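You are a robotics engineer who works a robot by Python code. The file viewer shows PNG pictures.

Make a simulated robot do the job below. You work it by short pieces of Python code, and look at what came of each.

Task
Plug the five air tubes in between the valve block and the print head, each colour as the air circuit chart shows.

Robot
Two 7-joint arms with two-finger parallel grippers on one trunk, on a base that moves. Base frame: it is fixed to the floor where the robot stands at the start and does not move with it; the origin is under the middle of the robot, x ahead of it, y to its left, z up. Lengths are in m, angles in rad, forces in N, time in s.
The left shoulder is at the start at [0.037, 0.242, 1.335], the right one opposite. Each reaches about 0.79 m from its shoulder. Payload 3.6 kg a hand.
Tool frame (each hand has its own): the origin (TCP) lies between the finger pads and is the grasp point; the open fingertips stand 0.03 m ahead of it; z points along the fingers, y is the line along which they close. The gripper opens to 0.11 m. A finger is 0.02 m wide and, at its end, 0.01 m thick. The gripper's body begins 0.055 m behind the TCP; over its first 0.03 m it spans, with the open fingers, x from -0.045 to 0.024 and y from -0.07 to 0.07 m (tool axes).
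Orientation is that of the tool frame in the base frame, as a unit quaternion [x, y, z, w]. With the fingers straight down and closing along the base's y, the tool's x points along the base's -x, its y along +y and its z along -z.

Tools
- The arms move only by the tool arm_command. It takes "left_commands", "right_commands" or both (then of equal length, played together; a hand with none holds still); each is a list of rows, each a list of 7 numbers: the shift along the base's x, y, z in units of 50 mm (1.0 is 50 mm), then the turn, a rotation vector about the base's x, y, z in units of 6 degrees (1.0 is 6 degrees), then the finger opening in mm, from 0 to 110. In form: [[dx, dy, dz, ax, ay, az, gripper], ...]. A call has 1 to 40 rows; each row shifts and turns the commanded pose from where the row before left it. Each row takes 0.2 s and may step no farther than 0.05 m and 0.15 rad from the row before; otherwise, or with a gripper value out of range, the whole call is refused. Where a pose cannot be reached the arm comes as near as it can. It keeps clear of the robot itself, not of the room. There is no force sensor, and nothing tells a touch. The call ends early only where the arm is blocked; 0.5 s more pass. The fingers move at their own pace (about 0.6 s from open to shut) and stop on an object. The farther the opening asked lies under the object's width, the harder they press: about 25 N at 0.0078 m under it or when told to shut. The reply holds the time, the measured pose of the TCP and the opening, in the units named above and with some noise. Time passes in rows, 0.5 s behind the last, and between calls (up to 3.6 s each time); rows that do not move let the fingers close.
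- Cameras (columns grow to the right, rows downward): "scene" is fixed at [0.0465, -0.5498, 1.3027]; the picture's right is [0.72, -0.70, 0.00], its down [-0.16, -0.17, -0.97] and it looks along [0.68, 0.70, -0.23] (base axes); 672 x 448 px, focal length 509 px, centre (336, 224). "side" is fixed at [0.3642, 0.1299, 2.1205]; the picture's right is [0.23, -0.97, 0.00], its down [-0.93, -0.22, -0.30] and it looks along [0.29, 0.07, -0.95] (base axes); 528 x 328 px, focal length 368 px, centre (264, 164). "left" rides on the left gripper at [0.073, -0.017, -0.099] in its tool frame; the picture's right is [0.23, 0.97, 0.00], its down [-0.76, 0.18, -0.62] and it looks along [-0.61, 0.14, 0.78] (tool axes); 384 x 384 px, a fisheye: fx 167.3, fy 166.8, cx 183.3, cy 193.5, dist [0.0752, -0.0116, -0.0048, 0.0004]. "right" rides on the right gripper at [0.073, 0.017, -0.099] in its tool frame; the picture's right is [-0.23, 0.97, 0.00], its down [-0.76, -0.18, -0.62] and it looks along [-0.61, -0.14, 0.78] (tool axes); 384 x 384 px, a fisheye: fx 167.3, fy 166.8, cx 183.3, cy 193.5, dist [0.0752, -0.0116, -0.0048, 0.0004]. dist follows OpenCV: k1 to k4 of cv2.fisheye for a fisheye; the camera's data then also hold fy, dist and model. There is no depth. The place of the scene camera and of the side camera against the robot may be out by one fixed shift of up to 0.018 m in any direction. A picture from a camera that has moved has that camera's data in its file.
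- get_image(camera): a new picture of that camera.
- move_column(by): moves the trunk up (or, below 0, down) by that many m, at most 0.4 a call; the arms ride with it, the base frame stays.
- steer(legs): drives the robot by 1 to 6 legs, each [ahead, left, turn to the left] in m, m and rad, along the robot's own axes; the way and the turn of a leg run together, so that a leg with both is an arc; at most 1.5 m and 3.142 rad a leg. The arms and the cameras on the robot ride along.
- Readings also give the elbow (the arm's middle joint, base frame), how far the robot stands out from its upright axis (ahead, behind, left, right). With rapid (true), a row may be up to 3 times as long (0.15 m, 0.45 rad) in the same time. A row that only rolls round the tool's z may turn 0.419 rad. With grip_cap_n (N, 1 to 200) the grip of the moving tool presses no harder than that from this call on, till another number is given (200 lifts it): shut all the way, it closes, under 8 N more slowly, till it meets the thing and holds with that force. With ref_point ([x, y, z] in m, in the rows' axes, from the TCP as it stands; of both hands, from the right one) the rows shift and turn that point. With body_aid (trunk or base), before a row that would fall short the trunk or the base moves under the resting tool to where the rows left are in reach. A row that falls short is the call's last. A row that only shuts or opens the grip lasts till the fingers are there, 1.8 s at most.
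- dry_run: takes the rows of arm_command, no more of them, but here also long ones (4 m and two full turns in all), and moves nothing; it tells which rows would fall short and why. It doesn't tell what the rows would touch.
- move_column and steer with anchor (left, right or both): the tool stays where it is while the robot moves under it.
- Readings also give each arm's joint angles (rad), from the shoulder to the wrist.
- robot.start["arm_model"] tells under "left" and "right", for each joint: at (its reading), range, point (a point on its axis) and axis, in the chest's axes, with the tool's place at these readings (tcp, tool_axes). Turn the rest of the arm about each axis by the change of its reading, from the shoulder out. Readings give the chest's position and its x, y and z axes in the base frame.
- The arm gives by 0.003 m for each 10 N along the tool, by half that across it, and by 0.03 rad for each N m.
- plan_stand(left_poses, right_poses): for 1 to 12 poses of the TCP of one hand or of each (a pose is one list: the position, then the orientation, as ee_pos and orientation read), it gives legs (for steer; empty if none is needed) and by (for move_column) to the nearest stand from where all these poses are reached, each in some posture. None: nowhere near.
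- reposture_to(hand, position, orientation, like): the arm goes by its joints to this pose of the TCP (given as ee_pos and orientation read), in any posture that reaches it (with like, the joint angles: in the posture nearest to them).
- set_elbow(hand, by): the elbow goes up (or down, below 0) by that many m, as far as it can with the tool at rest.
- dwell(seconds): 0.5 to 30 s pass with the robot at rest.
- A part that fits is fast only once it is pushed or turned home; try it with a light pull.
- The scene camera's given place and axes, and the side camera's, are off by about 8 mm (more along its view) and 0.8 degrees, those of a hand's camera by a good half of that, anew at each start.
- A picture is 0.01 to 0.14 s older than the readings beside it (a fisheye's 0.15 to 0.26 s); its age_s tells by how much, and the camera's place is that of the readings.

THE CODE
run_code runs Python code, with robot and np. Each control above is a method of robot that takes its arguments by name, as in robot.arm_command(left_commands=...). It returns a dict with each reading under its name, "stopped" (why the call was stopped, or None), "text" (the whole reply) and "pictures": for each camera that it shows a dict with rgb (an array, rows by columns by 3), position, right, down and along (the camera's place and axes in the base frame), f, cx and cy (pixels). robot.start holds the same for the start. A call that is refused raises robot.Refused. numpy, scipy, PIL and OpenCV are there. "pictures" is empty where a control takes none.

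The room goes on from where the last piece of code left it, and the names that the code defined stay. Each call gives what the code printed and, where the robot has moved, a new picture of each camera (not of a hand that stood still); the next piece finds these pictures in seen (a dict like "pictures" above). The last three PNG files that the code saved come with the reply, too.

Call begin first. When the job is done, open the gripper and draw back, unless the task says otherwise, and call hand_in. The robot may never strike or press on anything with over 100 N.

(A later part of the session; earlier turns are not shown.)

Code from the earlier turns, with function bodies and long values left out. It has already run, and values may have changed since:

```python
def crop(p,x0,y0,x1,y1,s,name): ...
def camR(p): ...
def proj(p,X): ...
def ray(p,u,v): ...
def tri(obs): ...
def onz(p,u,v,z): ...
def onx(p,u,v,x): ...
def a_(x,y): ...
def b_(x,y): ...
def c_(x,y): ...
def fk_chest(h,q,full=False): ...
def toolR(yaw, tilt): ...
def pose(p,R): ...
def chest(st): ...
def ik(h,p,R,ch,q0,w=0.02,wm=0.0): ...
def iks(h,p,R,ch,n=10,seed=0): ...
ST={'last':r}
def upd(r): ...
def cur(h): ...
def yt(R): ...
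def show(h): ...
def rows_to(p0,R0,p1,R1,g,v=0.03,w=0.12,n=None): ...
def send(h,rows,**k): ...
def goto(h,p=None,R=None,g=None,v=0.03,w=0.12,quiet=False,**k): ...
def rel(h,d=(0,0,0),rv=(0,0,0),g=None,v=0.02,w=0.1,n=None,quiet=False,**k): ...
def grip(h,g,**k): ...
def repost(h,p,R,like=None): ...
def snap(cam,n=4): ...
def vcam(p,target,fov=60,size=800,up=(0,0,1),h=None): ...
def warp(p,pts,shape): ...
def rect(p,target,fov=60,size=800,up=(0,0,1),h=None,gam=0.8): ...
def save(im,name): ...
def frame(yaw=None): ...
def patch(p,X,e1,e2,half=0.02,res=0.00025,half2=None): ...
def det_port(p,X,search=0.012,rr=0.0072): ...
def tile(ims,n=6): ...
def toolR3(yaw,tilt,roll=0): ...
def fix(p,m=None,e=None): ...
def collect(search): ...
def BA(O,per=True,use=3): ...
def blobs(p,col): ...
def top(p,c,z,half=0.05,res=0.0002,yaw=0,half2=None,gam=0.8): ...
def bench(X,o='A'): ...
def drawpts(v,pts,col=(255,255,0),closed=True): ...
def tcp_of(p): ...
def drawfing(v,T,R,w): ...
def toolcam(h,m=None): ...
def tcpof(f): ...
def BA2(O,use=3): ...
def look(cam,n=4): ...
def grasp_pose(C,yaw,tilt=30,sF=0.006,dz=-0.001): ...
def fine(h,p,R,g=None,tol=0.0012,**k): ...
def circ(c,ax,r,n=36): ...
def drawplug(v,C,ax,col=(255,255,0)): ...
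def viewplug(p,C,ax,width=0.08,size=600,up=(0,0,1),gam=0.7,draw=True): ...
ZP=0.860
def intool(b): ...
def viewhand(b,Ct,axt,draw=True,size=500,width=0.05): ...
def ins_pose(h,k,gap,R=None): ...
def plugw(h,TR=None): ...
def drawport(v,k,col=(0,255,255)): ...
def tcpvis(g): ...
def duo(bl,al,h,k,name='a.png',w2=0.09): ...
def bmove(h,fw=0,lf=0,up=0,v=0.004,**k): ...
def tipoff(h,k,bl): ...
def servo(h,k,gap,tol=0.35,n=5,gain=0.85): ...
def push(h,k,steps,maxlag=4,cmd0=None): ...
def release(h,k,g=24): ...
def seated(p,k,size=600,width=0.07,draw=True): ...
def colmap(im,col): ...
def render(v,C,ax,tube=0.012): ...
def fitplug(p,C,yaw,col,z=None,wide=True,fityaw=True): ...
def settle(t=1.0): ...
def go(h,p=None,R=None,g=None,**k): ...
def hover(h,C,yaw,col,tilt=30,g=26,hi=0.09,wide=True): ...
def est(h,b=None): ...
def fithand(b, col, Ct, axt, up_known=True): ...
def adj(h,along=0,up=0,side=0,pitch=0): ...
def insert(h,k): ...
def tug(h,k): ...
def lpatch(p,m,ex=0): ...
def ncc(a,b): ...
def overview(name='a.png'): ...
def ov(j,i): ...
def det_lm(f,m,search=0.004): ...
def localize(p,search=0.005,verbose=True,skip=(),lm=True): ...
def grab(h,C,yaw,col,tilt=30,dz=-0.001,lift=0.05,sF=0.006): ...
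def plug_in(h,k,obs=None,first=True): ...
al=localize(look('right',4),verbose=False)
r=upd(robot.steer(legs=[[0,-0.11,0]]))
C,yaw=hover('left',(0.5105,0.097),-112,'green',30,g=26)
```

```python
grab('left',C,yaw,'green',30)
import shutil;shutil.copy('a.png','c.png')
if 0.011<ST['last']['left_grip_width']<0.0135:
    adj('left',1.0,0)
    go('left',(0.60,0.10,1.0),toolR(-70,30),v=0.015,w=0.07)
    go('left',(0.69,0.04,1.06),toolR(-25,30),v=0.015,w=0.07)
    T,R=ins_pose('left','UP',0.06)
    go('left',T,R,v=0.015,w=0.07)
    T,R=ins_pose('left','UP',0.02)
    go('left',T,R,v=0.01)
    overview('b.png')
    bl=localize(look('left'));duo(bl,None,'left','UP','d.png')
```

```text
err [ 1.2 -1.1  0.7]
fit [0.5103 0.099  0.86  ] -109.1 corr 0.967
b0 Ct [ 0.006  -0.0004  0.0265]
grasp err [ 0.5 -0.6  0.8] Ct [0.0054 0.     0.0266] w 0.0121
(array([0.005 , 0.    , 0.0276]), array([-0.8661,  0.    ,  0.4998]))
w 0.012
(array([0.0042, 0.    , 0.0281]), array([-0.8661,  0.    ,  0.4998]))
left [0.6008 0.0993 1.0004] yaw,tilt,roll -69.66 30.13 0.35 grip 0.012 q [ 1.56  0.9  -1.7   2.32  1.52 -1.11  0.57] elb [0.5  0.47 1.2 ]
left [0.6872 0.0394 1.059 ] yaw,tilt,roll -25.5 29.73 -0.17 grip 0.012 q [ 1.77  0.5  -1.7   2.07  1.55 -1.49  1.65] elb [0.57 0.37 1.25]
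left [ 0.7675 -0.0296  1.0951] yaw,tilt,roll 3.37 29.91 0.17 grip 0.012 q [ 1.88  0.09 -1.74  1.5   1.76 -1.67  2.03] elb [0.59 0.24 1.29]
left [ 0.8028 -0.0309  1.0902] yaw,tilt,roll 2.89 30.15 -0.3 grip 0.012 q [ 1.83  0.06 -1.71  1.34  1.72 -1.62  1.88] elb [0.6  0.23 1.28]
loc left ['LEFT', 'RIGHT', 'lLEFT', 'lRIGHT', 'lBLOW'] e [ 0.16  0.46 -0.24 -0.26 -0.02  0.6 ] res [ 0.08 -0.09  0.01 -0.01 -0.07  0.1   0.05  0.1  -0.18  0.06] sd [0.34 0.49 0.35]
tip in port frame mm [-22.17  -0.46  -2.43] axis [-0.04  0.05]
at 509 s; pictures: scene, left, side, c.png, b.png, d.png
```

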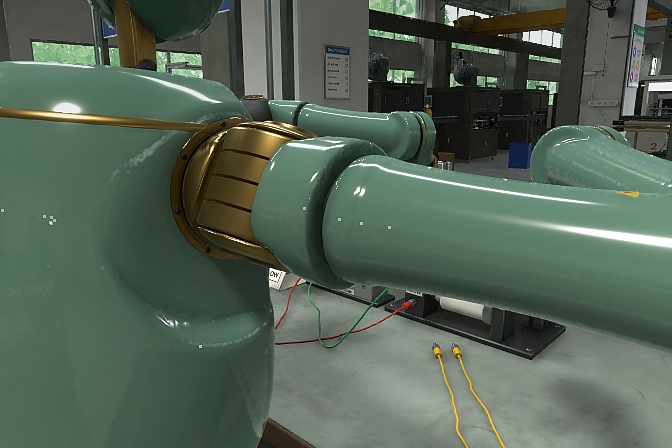

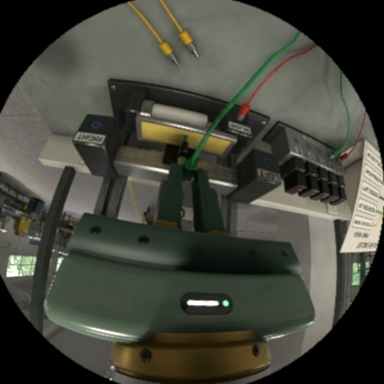

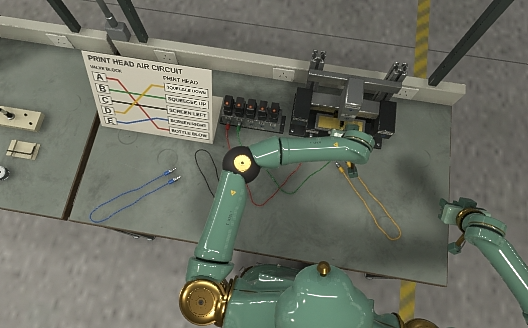

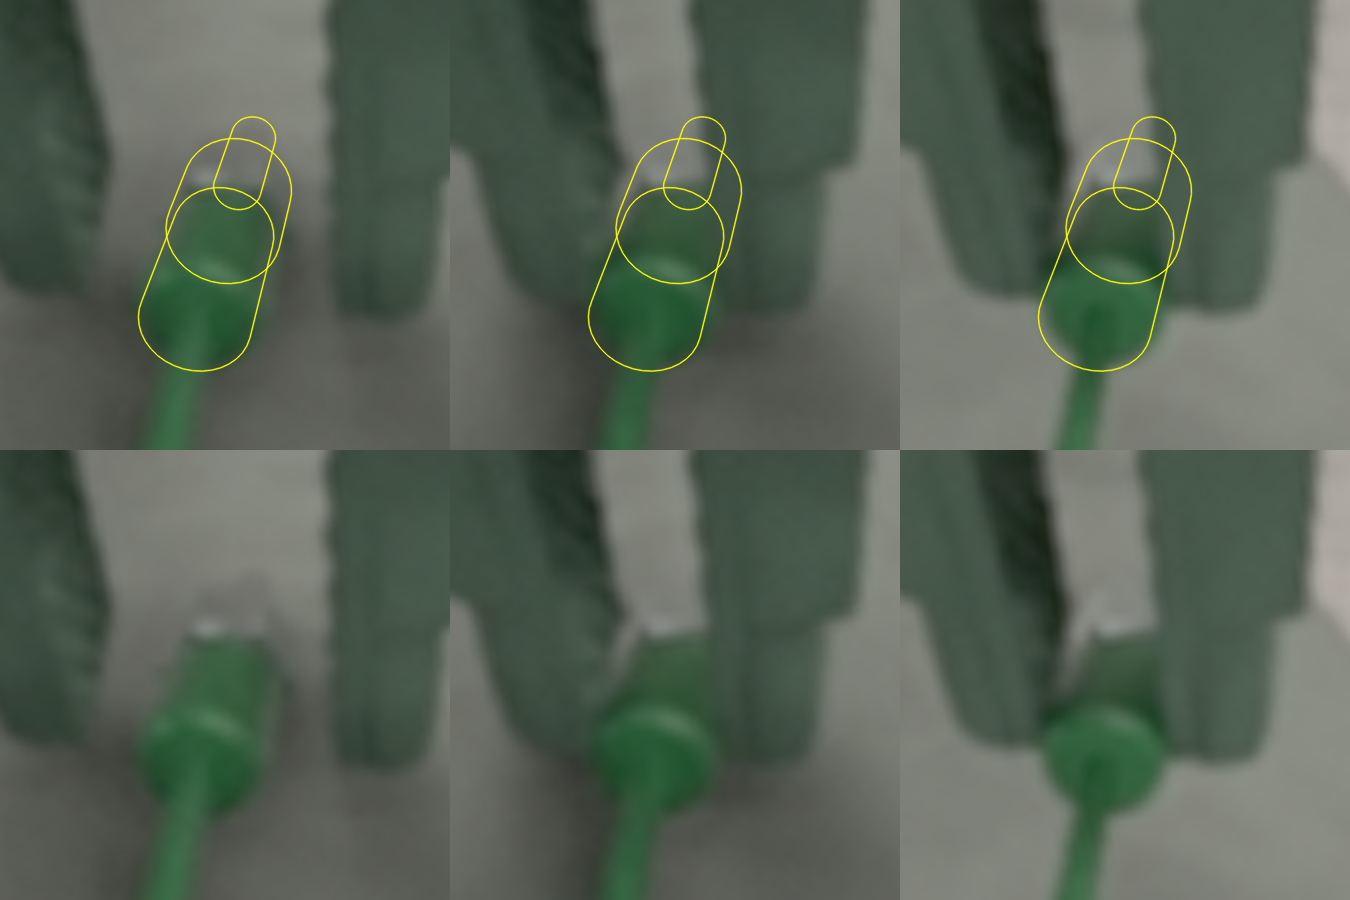

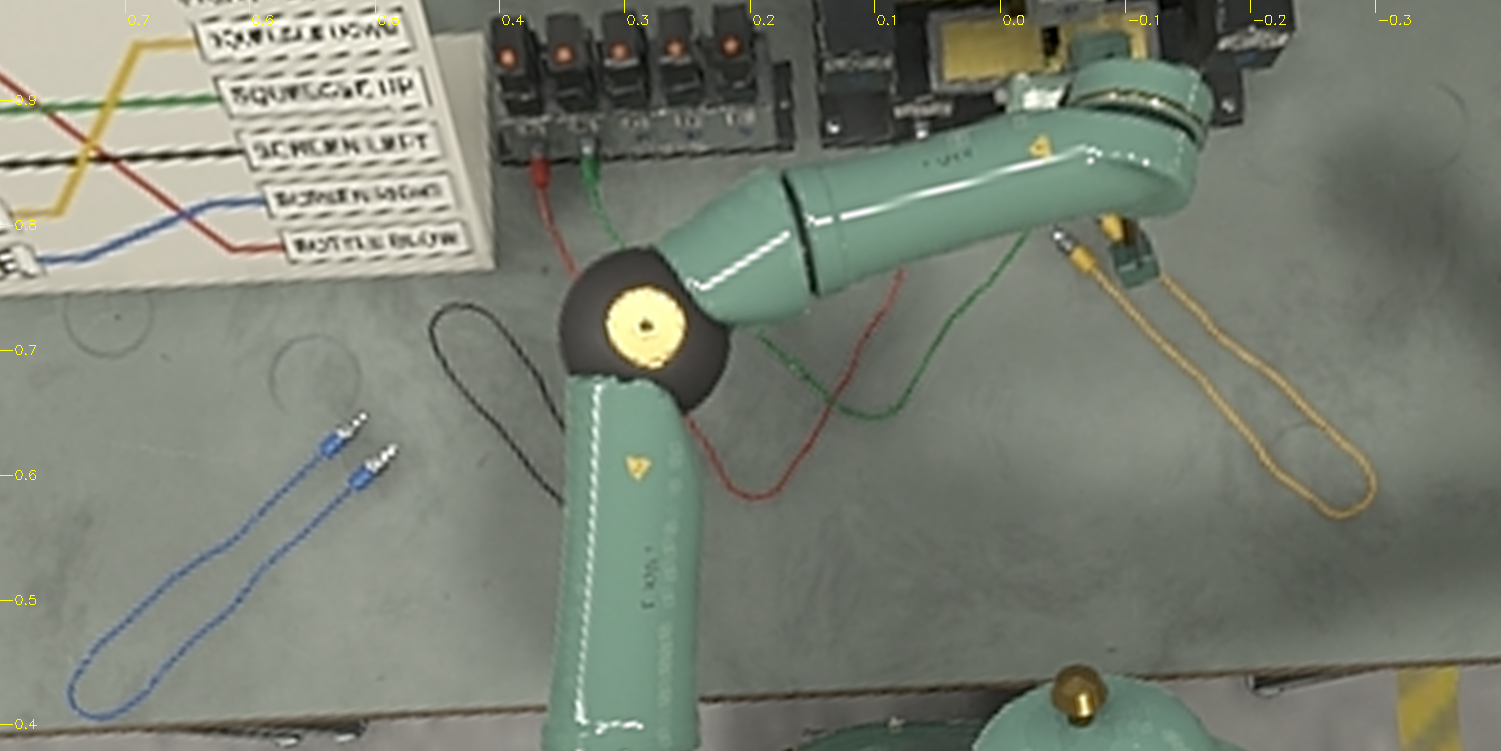

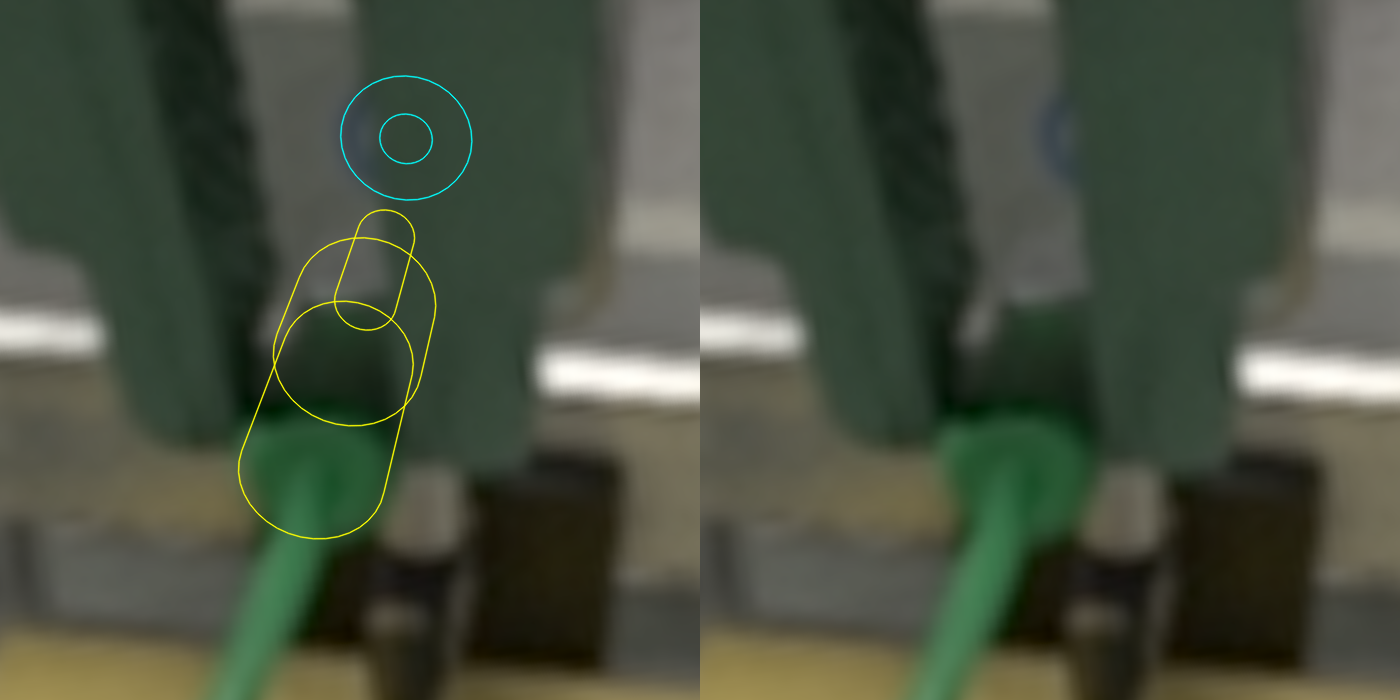

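```python
ok=plug_in('left','UP')
```

```text
tip [-22.19  -0.45  -2.45] ['LEFT', 'RIGHT', 'lLEFT', 'lRIGHT', 'lBLOW']
 tip [-11.95  -1.23  -0.08] ['LEFT', 'RIGHT', 'lLEFT', 'lRIGHT', 'lBLOW']
 tip [-11.91  -1.26  -0.06] ['LEFT', 'RIGHT', 'lLEFT', 'lRIGHT', 'lBLOW']
 tip [-3.38  1.49 -0.07] ['LEFT', 'RIGHT', 'lLEFT', 'lRIGHT', 'lBLOW']
 tip [-3.45  1.49 -0.  ] ['LEFT', 'RIGHT', 'lLEFT', 'lRIGHT', 'lBLOW']
 tip [-2.08  0.54 -0.55] ['LEFT', 'RIGHT', 'lLEFT', 'lRIGHT', 'lBLOW']
 tip [-3.14  0.43 -0.22] ['LEFT', 'RIGHT', 'lLEFT', 'lRIGHT', 'lBLOW']
cmd -0.1 tip [-1.13 -0.68  0.66] lag 1.0 ytr [ 3.01 30.1  -0.27] w 0.012 5
cmd 2.9 tip [ 0.46 -0.51  0.07] lag 2.4 ytr [ 3.15 29.93 -0.16] w 0.012 5
cmd 5.9 tip [4.19 0.34 0.14] lag 1.7 ytr [ 3.28 29.92 -0.12] w 0.012 5
cmd 8.9 tip [7.09 0.57 0.19] lag 1.8 ytr [ 3.02 29.87 -0.21] w 0.012 5
cmd 11.9 tip [8.54 0.46 0.1 ] lag 3.4 ytr [ 3.07 29.71 -0.2 ] w 0.012 5
cmd 14.9 tip [9.77 0.37 0.31] lag 5.1 ytr [ 3.02 29.35 -0.16] w 0.012 5
cmd 17.9 tip [13.37  0.25  0.5 ] lag 4.5 ytr [ 3.03 29.38 -0.25] w 0.012 5
cmd 19.9 tip [14.57  0.36  0.43] lag 5.3 ytr [ 3.03 29.32 -0.21] w 0.012 5
cmd 21.9 tip [14.58  0.31  0.45] lag 7.3 ytr [ 3.03 29.1  -0.1 ] w 0.012 5
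home
home 14.58 pulled 14.51 pushed 14.54 eased 14.53
tip in port frame mm [14.53  0.34  0.36] axis [-0.07  0.06]
at 544 s; pictures: scene, left, side, b.png, a.png
```

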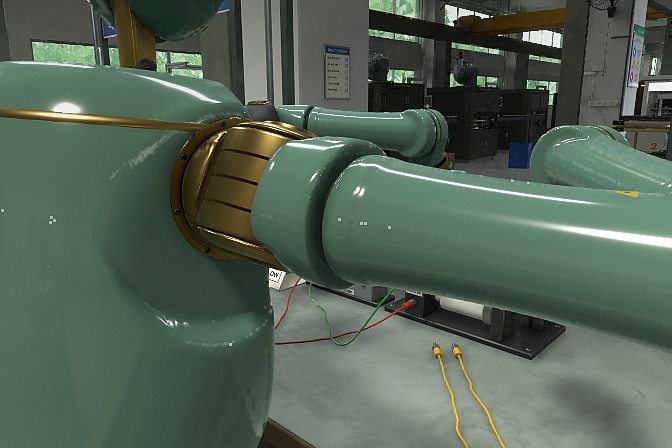

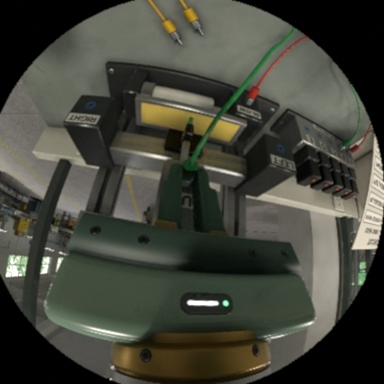

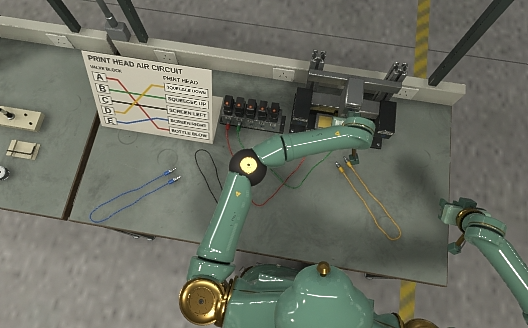

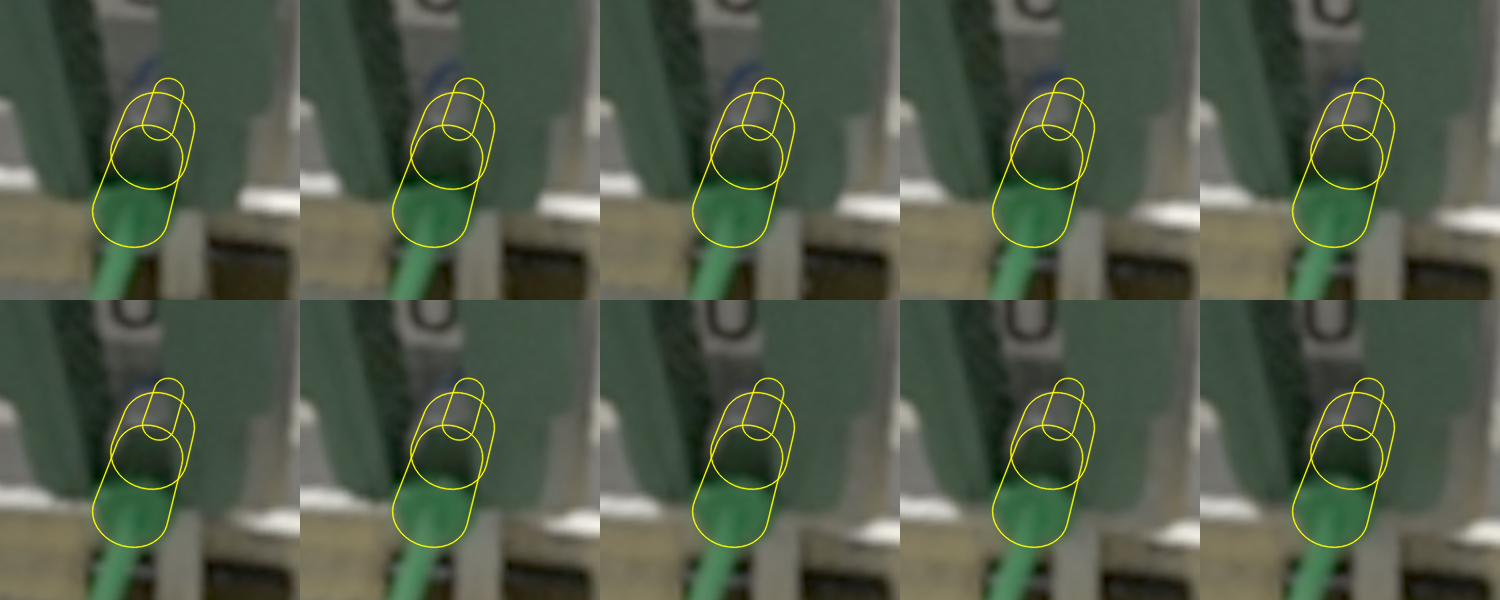

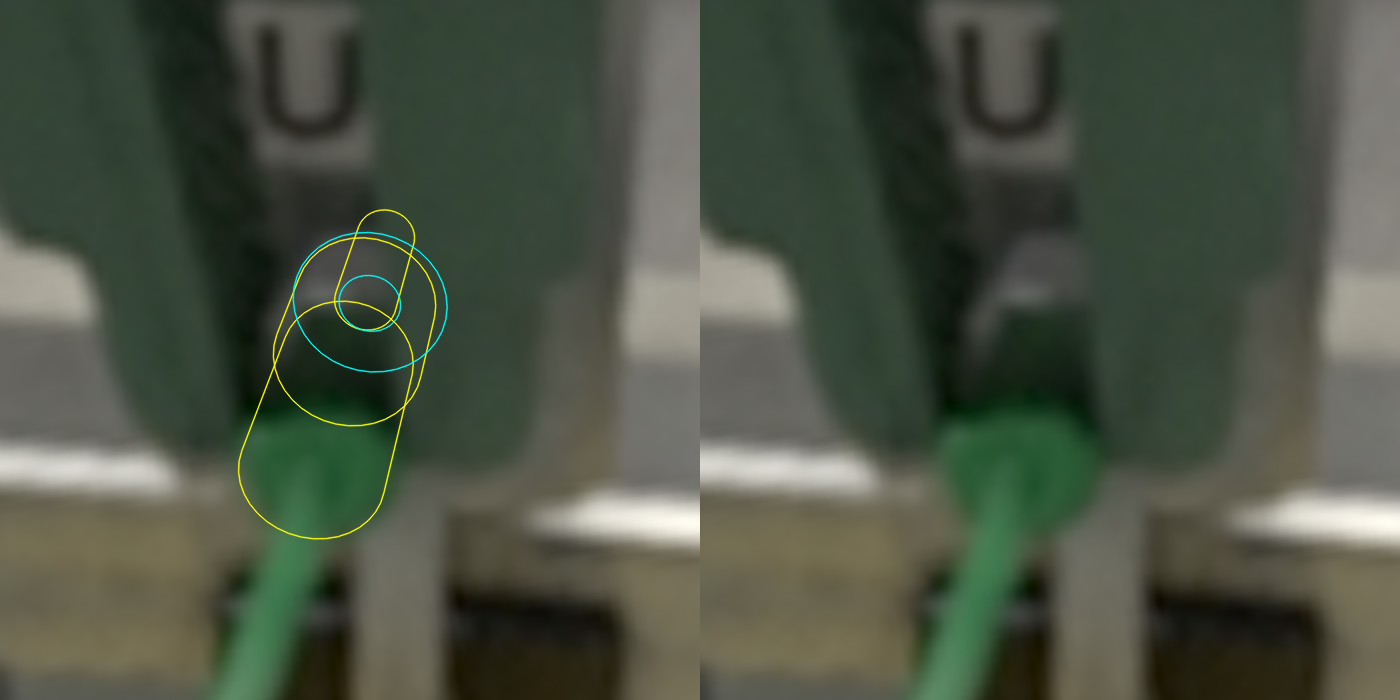

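```python
release('left','UP')
go('left',(0.70,0.05,1.16),toolR(-10,30),26,quiet=True)
bl=localize(look('left'));save(tile([seated(bl,'UP',400,draw=d) for d in(True,False)]),'c.png')
go('left',(0.60,0.25,1.08),toolR(-60,20),26,quiet=True)
go('left',(0.52,0.28,0.97),toolR(-140,5),26)
b=look('left',6);save(top(b,(0.51,0.29),ZP,half=0.08,res=0.00016),'a.png')
```

```text
loc left [] e [0. 0. 0. 0. 0. 0.] res [] sd [1. 1. 1.]
left [0.52   0.2803 0.97  ] yaw,tilt,roll -140.07 4.83 0.2 grip 0.026 q [ 1.36  1.32 -1.54  2.43  1.91 -1.71 -0.81] elb [0.38 0.53 1.2 ]
at 564 s; pictures: scene, left, side, c.png, a.png
```

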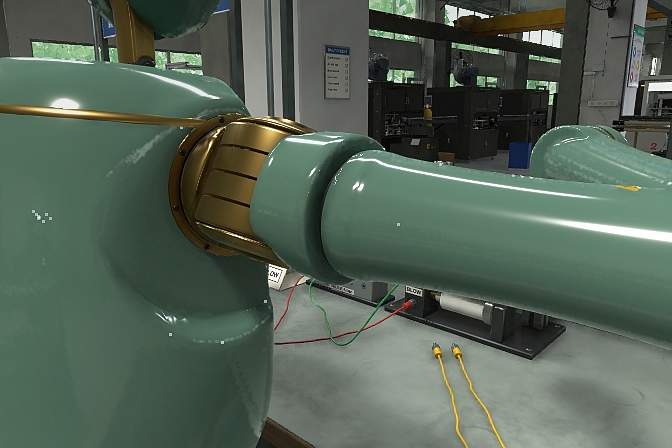

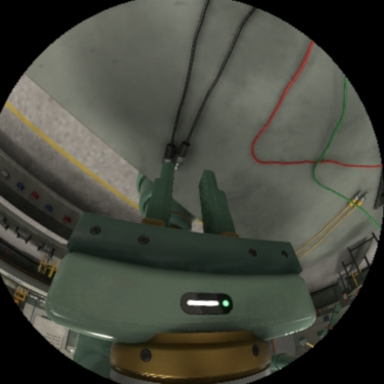

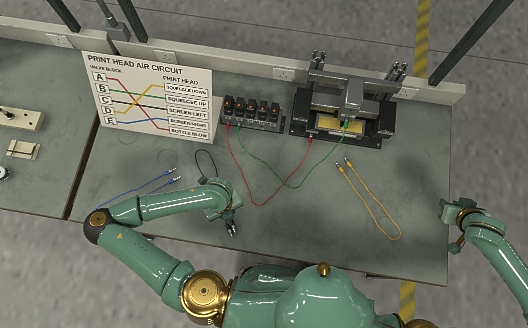

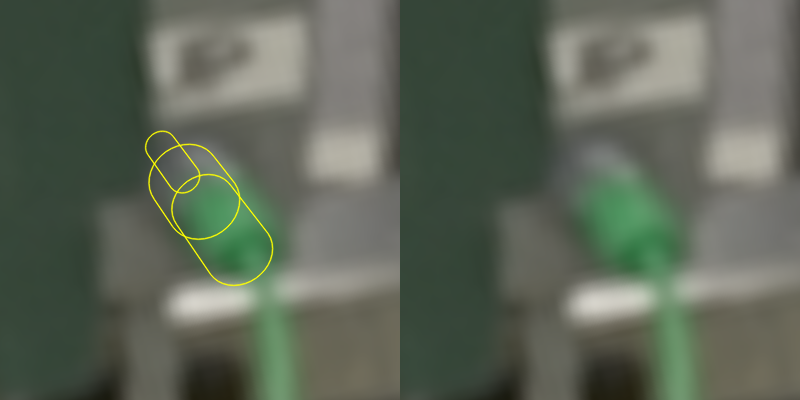

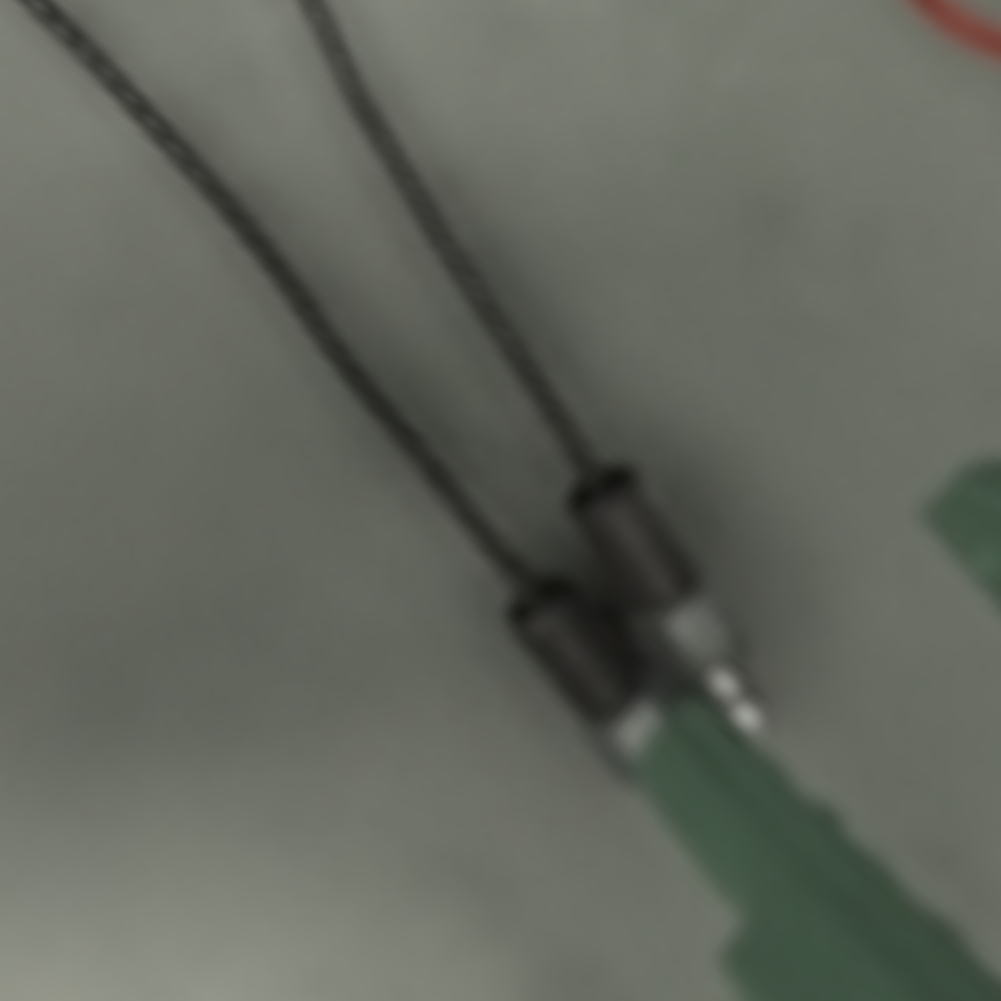

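```python
Pp=np.array([0.5318,0.2870,0.8845]);R=toolR(-146,0)
go('left',Pp+[0,0,0.02],R,12,v=0.015)
b=look('left',4);T,Rr=est('left',b)
v=rect(b,np.r_[Pp[:2],0.857],40,800);
for sg in(1,-1):drawpts(v,[np.r_[(T+Rr@[x,sg*y,0.03])[:2],0.856] for x,y in((0.01,0.007),(0.01,0.017),(-0.01,0.017),(-0.01,0.007))])
save(v,'a.png')
```

```text
left [0.5349 0.2869 0.9036] yaw,tilt,roll -145.92 0.22 -0.07 grip 0.012 q [ 1.28  1.25 -1.69  2.34  1.6  -1.57 -0.93] elb [0.4  0.53 1.18]
at 569 s; pictures: scene, left, side, a.png
```

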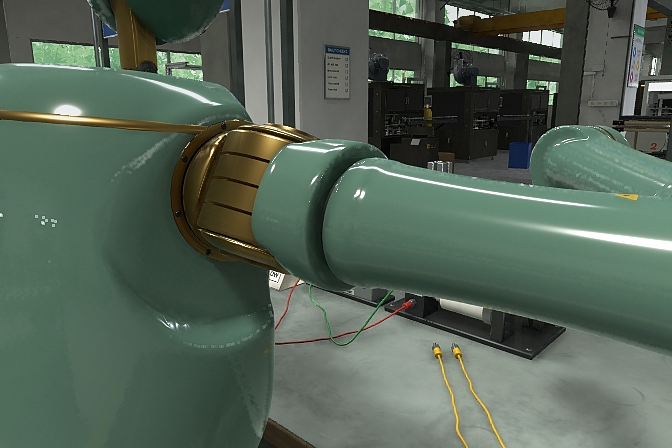

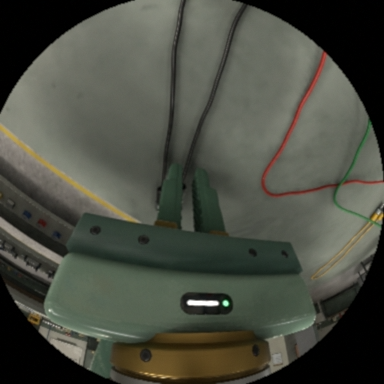

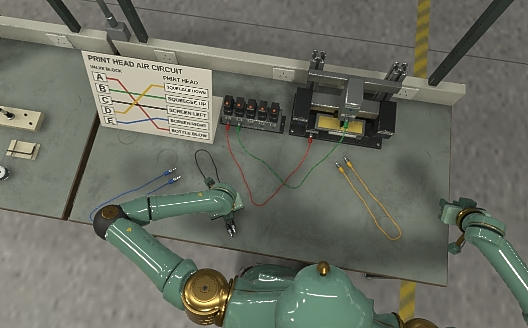

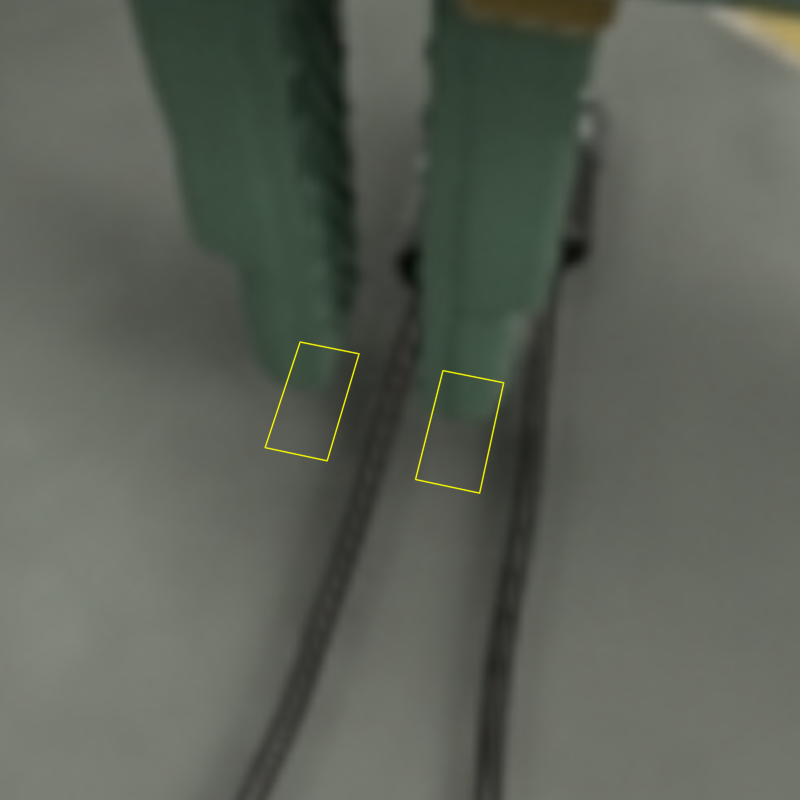

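```python
rel('left',(0,0,0.8845-est('left')[0][2]),v=0.005);print(est('left')[0])
grip('left',1.5);rel('left',n=2,quiet=True)
rel('left',(0,0,0.005),v=0.003,quiet=True)
rel('left',(0.012,-0.042,0),rv=(0,0,22),v=0.005,w=0.05)
rel('left',(0,0,-0.004),v=0.003,quiet=True)
grip('left',14,quiet=True);rel('left',n=1,quiet=True)
rel('left',(0,0,0.03),v=0.008,quiet=True)
go('left',(0.50,0.27,0.98),toolR(-135,5),60)
b=look('left',6);save(top(b,(0.52,0.27),ZP,half=0.1,res=0.0002),'a.png')
```

```text
left [0.5326 0.2875 0.8843] yaw,tilt,roll -145.92 0.22 -0.07 grip 0.012 q [ 1.24  1.23 -1.7   2.31  1.53 -1.52 -0.94] elb [0.4  0.53 1.17]
[0.533  0.2873 0.8855]
left [0.5328 0.2875 0.8842] yaw,tilt,roll -145.92 0.22 -0.07 grip 0.0035 q [ 1.24  1.23 -1.7   2.31  1.53 -1.52 -0.94] elb [0.4  0.53 1.17]
left [0.5445 0.2441 0.8907] yaw,tilt,roll -124.05 0.2 -0.11 grip 0.0035 q [ 1.27  1.08 -1.69  2.3   1.58 -1.61 -0.4 ] elb [0.44 0.5  1.16]
!! off by [ 0.0023 -0.0021 -0.0078]
left [0.5023 0.2679 0.9722] yaw,tilt,roll -134.2 4.51 0.08 grip 0.06 q [ 1.42  1.32 -1.6   2.52  1.9  -1.71 -0.62] elb [0.38 0.54 1.2 ]
at 585 s; pictures: scene, left, side, a.png
```

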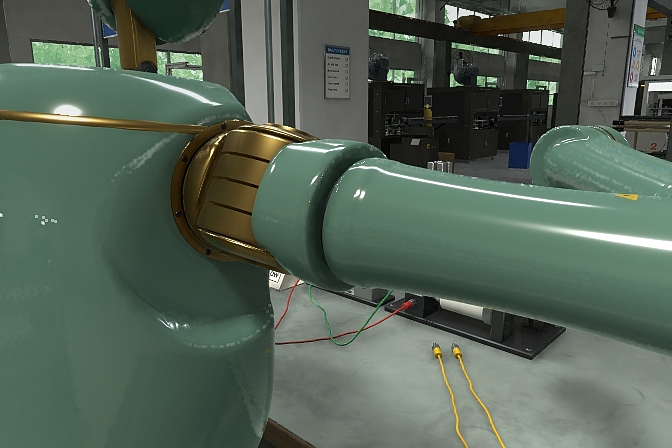

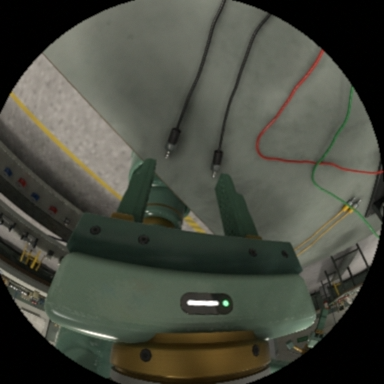

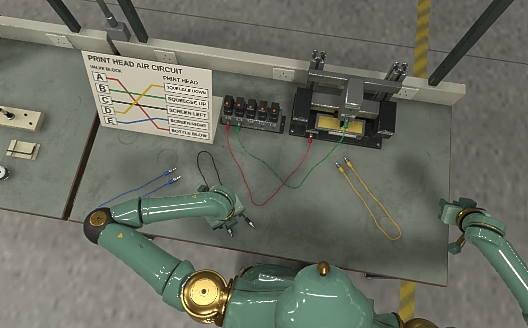

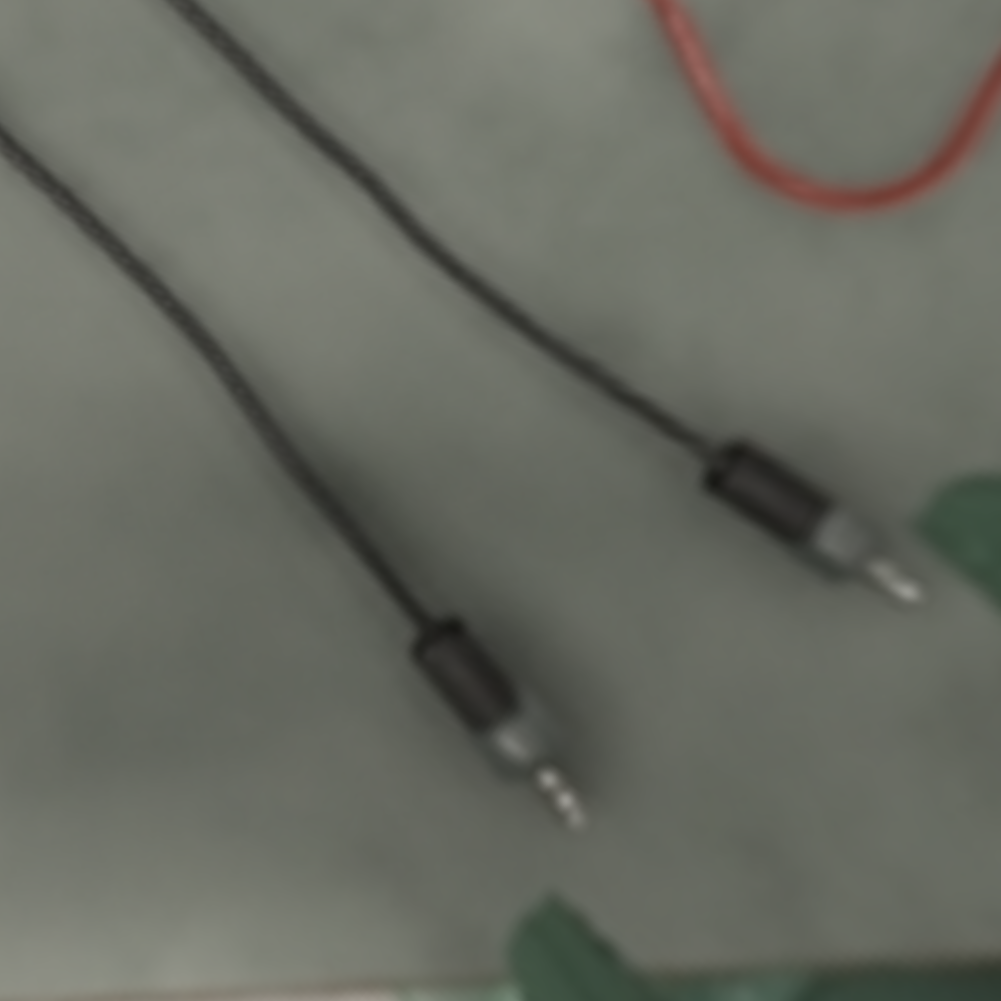

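```python
go('left',(0.54,0.24,0.96),toolR(-125,20),26)
C,yaw=hover('left',(0.5206,0.216),-123,'black',30,g=26,hi=0.06)
```

```text
left [0.5411 0.2412 0.9611] yaw,tilt,roll -125.01 20.36 0.19 grip 0.026 q [ 1.37  1.22 -1.56  2.25  2.09 -1.52 -0.77] elb [0.41 0.52 1.19]
left [0.5281 0.2258 0.9159] yaw,tilt,roll -123.31 30.07 -0.16 grip 0.026 q [ 1.21  1.2  -1.57  2.15  2.09 -1.34 -0.96] elb [0.41 0.52 1.17]
fit [0.5239 0.2187 0.86  ] -128.8 corr 0.9
at 594 s; pictures: scene, left, side, a.png
```

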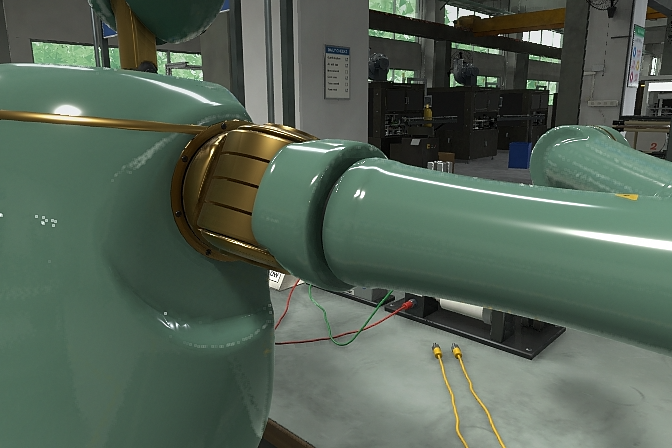

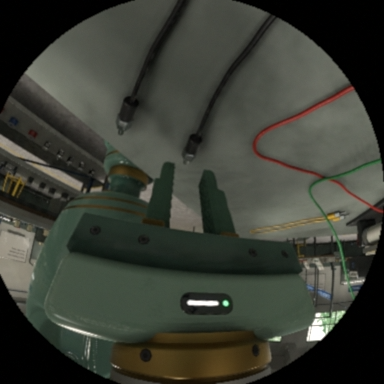

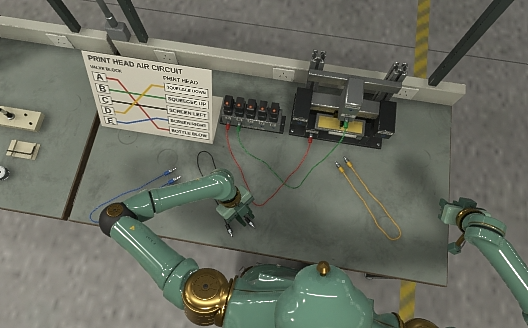

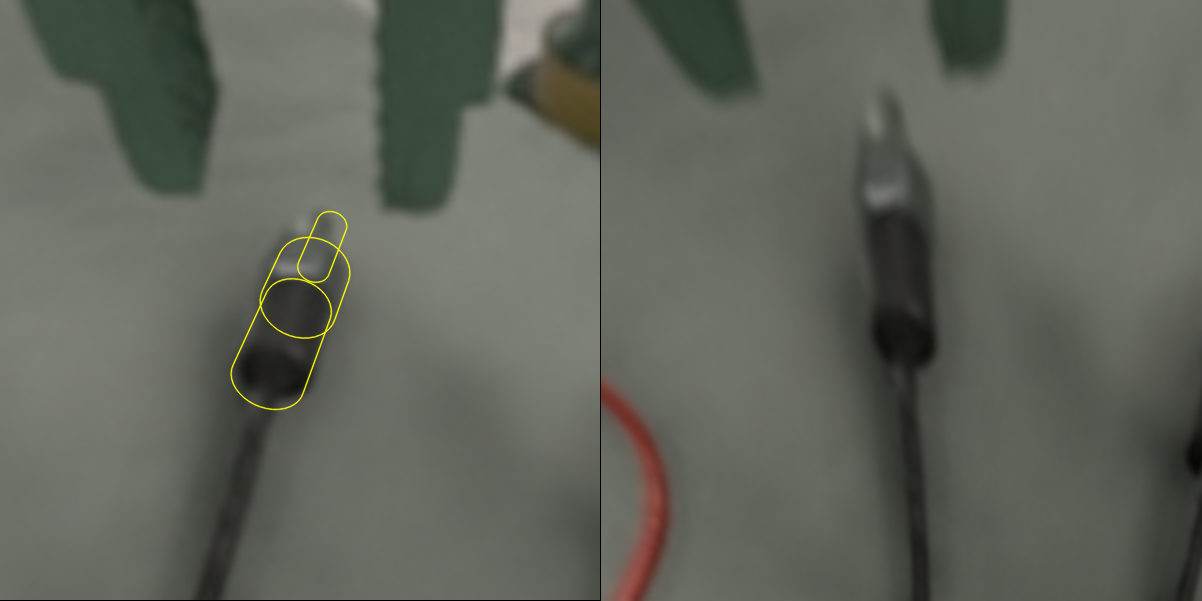

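```python
yaw=-124.5;C=C+0.001*frame(yaw)[0]
grab('left',C,yaw,'black',30)
shutil.copy('a.png','c.png')
if 0.011<ST['last']['left_grip_width']<0.0135:
    adj('left',1.0,0)
    go('left',(0.59,0.21,0.98),toolR(-80,30),v=0.015,w=0.07)
    go('left',(0.68,0.24,0.99),toolR(-25,30),v=0.015,w=0.07)
    T,R=ins_pose('left','C',0.05)
    go('left',T+[0,0,0.035],R,v=0.015,w=0.07)
    T,R=ins_pose('left','C',0.02)
    go('left',T,R,v=0.01)
    overview('b.png')
    bl=localize(look('left'));duo(bl,None,'left','C','d.png')
```

```text
err [ 0.4 -0.5 -0.2]
fit [0.5268 0.221  0.86  ] -124.5 corr 0.765
b0 Ct [0.0087 0.0018 0.0242]
grasp err [ 0.1  0.5 -0.1] Ct [0.0042 0.     0.0262] w 0.0122
(array([0.0038, 0.    , 0.0272]), array([-0.8656,  0.    ,  0.5007]))
w 0.0122
(array([0.003 , 0.    , 0.0277]), array([-0.8656,  0.    ,  0.5007]))
left [0.5905 0.2104 0.9818] yaw,tilt,roll -79.88 30.14 0.13 grip 0.0121 q [ 1.32  1.26 -1.49  2.26  1.85 -1.12 -0.17] elb [0.4  0.53 1.19]
left [0.6803 0.2391 0.9893] yaw,tilt,roll -25.24 29.84 0.39 grip 0.0121 q [ 1.36  1.15 -1.5   2.21  1.34 -1.25  1.07] elb [0.43 0.52 1.19]
left [0.7578 0.2784 0.9562] yaw,tilt,roll 3.27 30.03 -0.64 grip 0.0121 q [ 1.35  0.99 -1.52  1.9   1.24 -1.35  1.51] elb [0.47 0.48 1.17]
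left [0.7879 0.2798 0.9214] yaw,tilt,roll 3.15 30.05 0.22 grip 0.0121 q [ 1.31  0.89 -1.52  1.72  1.18 -1.26  1.42] elb [0.49 0.47 1.16]
loc left ['E', 'LEFT', 'D', 'lA', 'lD', 'lLEFT', 'lBLOW'] e [ 0.53 -0.73  1.15 -0.44 -0.32  0.36] res [-0.12  0.01 -0.03  0.   -0.01  0.    0.07  0.05  0.08 -0.1   0.12 -0.04  0.13  0.11] sd [0.27 0.32 0.33]
tip in port frame mm [-19.61   0.75   0.47] axis [0.13 0.03]
at 625 s; pictures: scene, left, side, c.png, b.png, d.png
```

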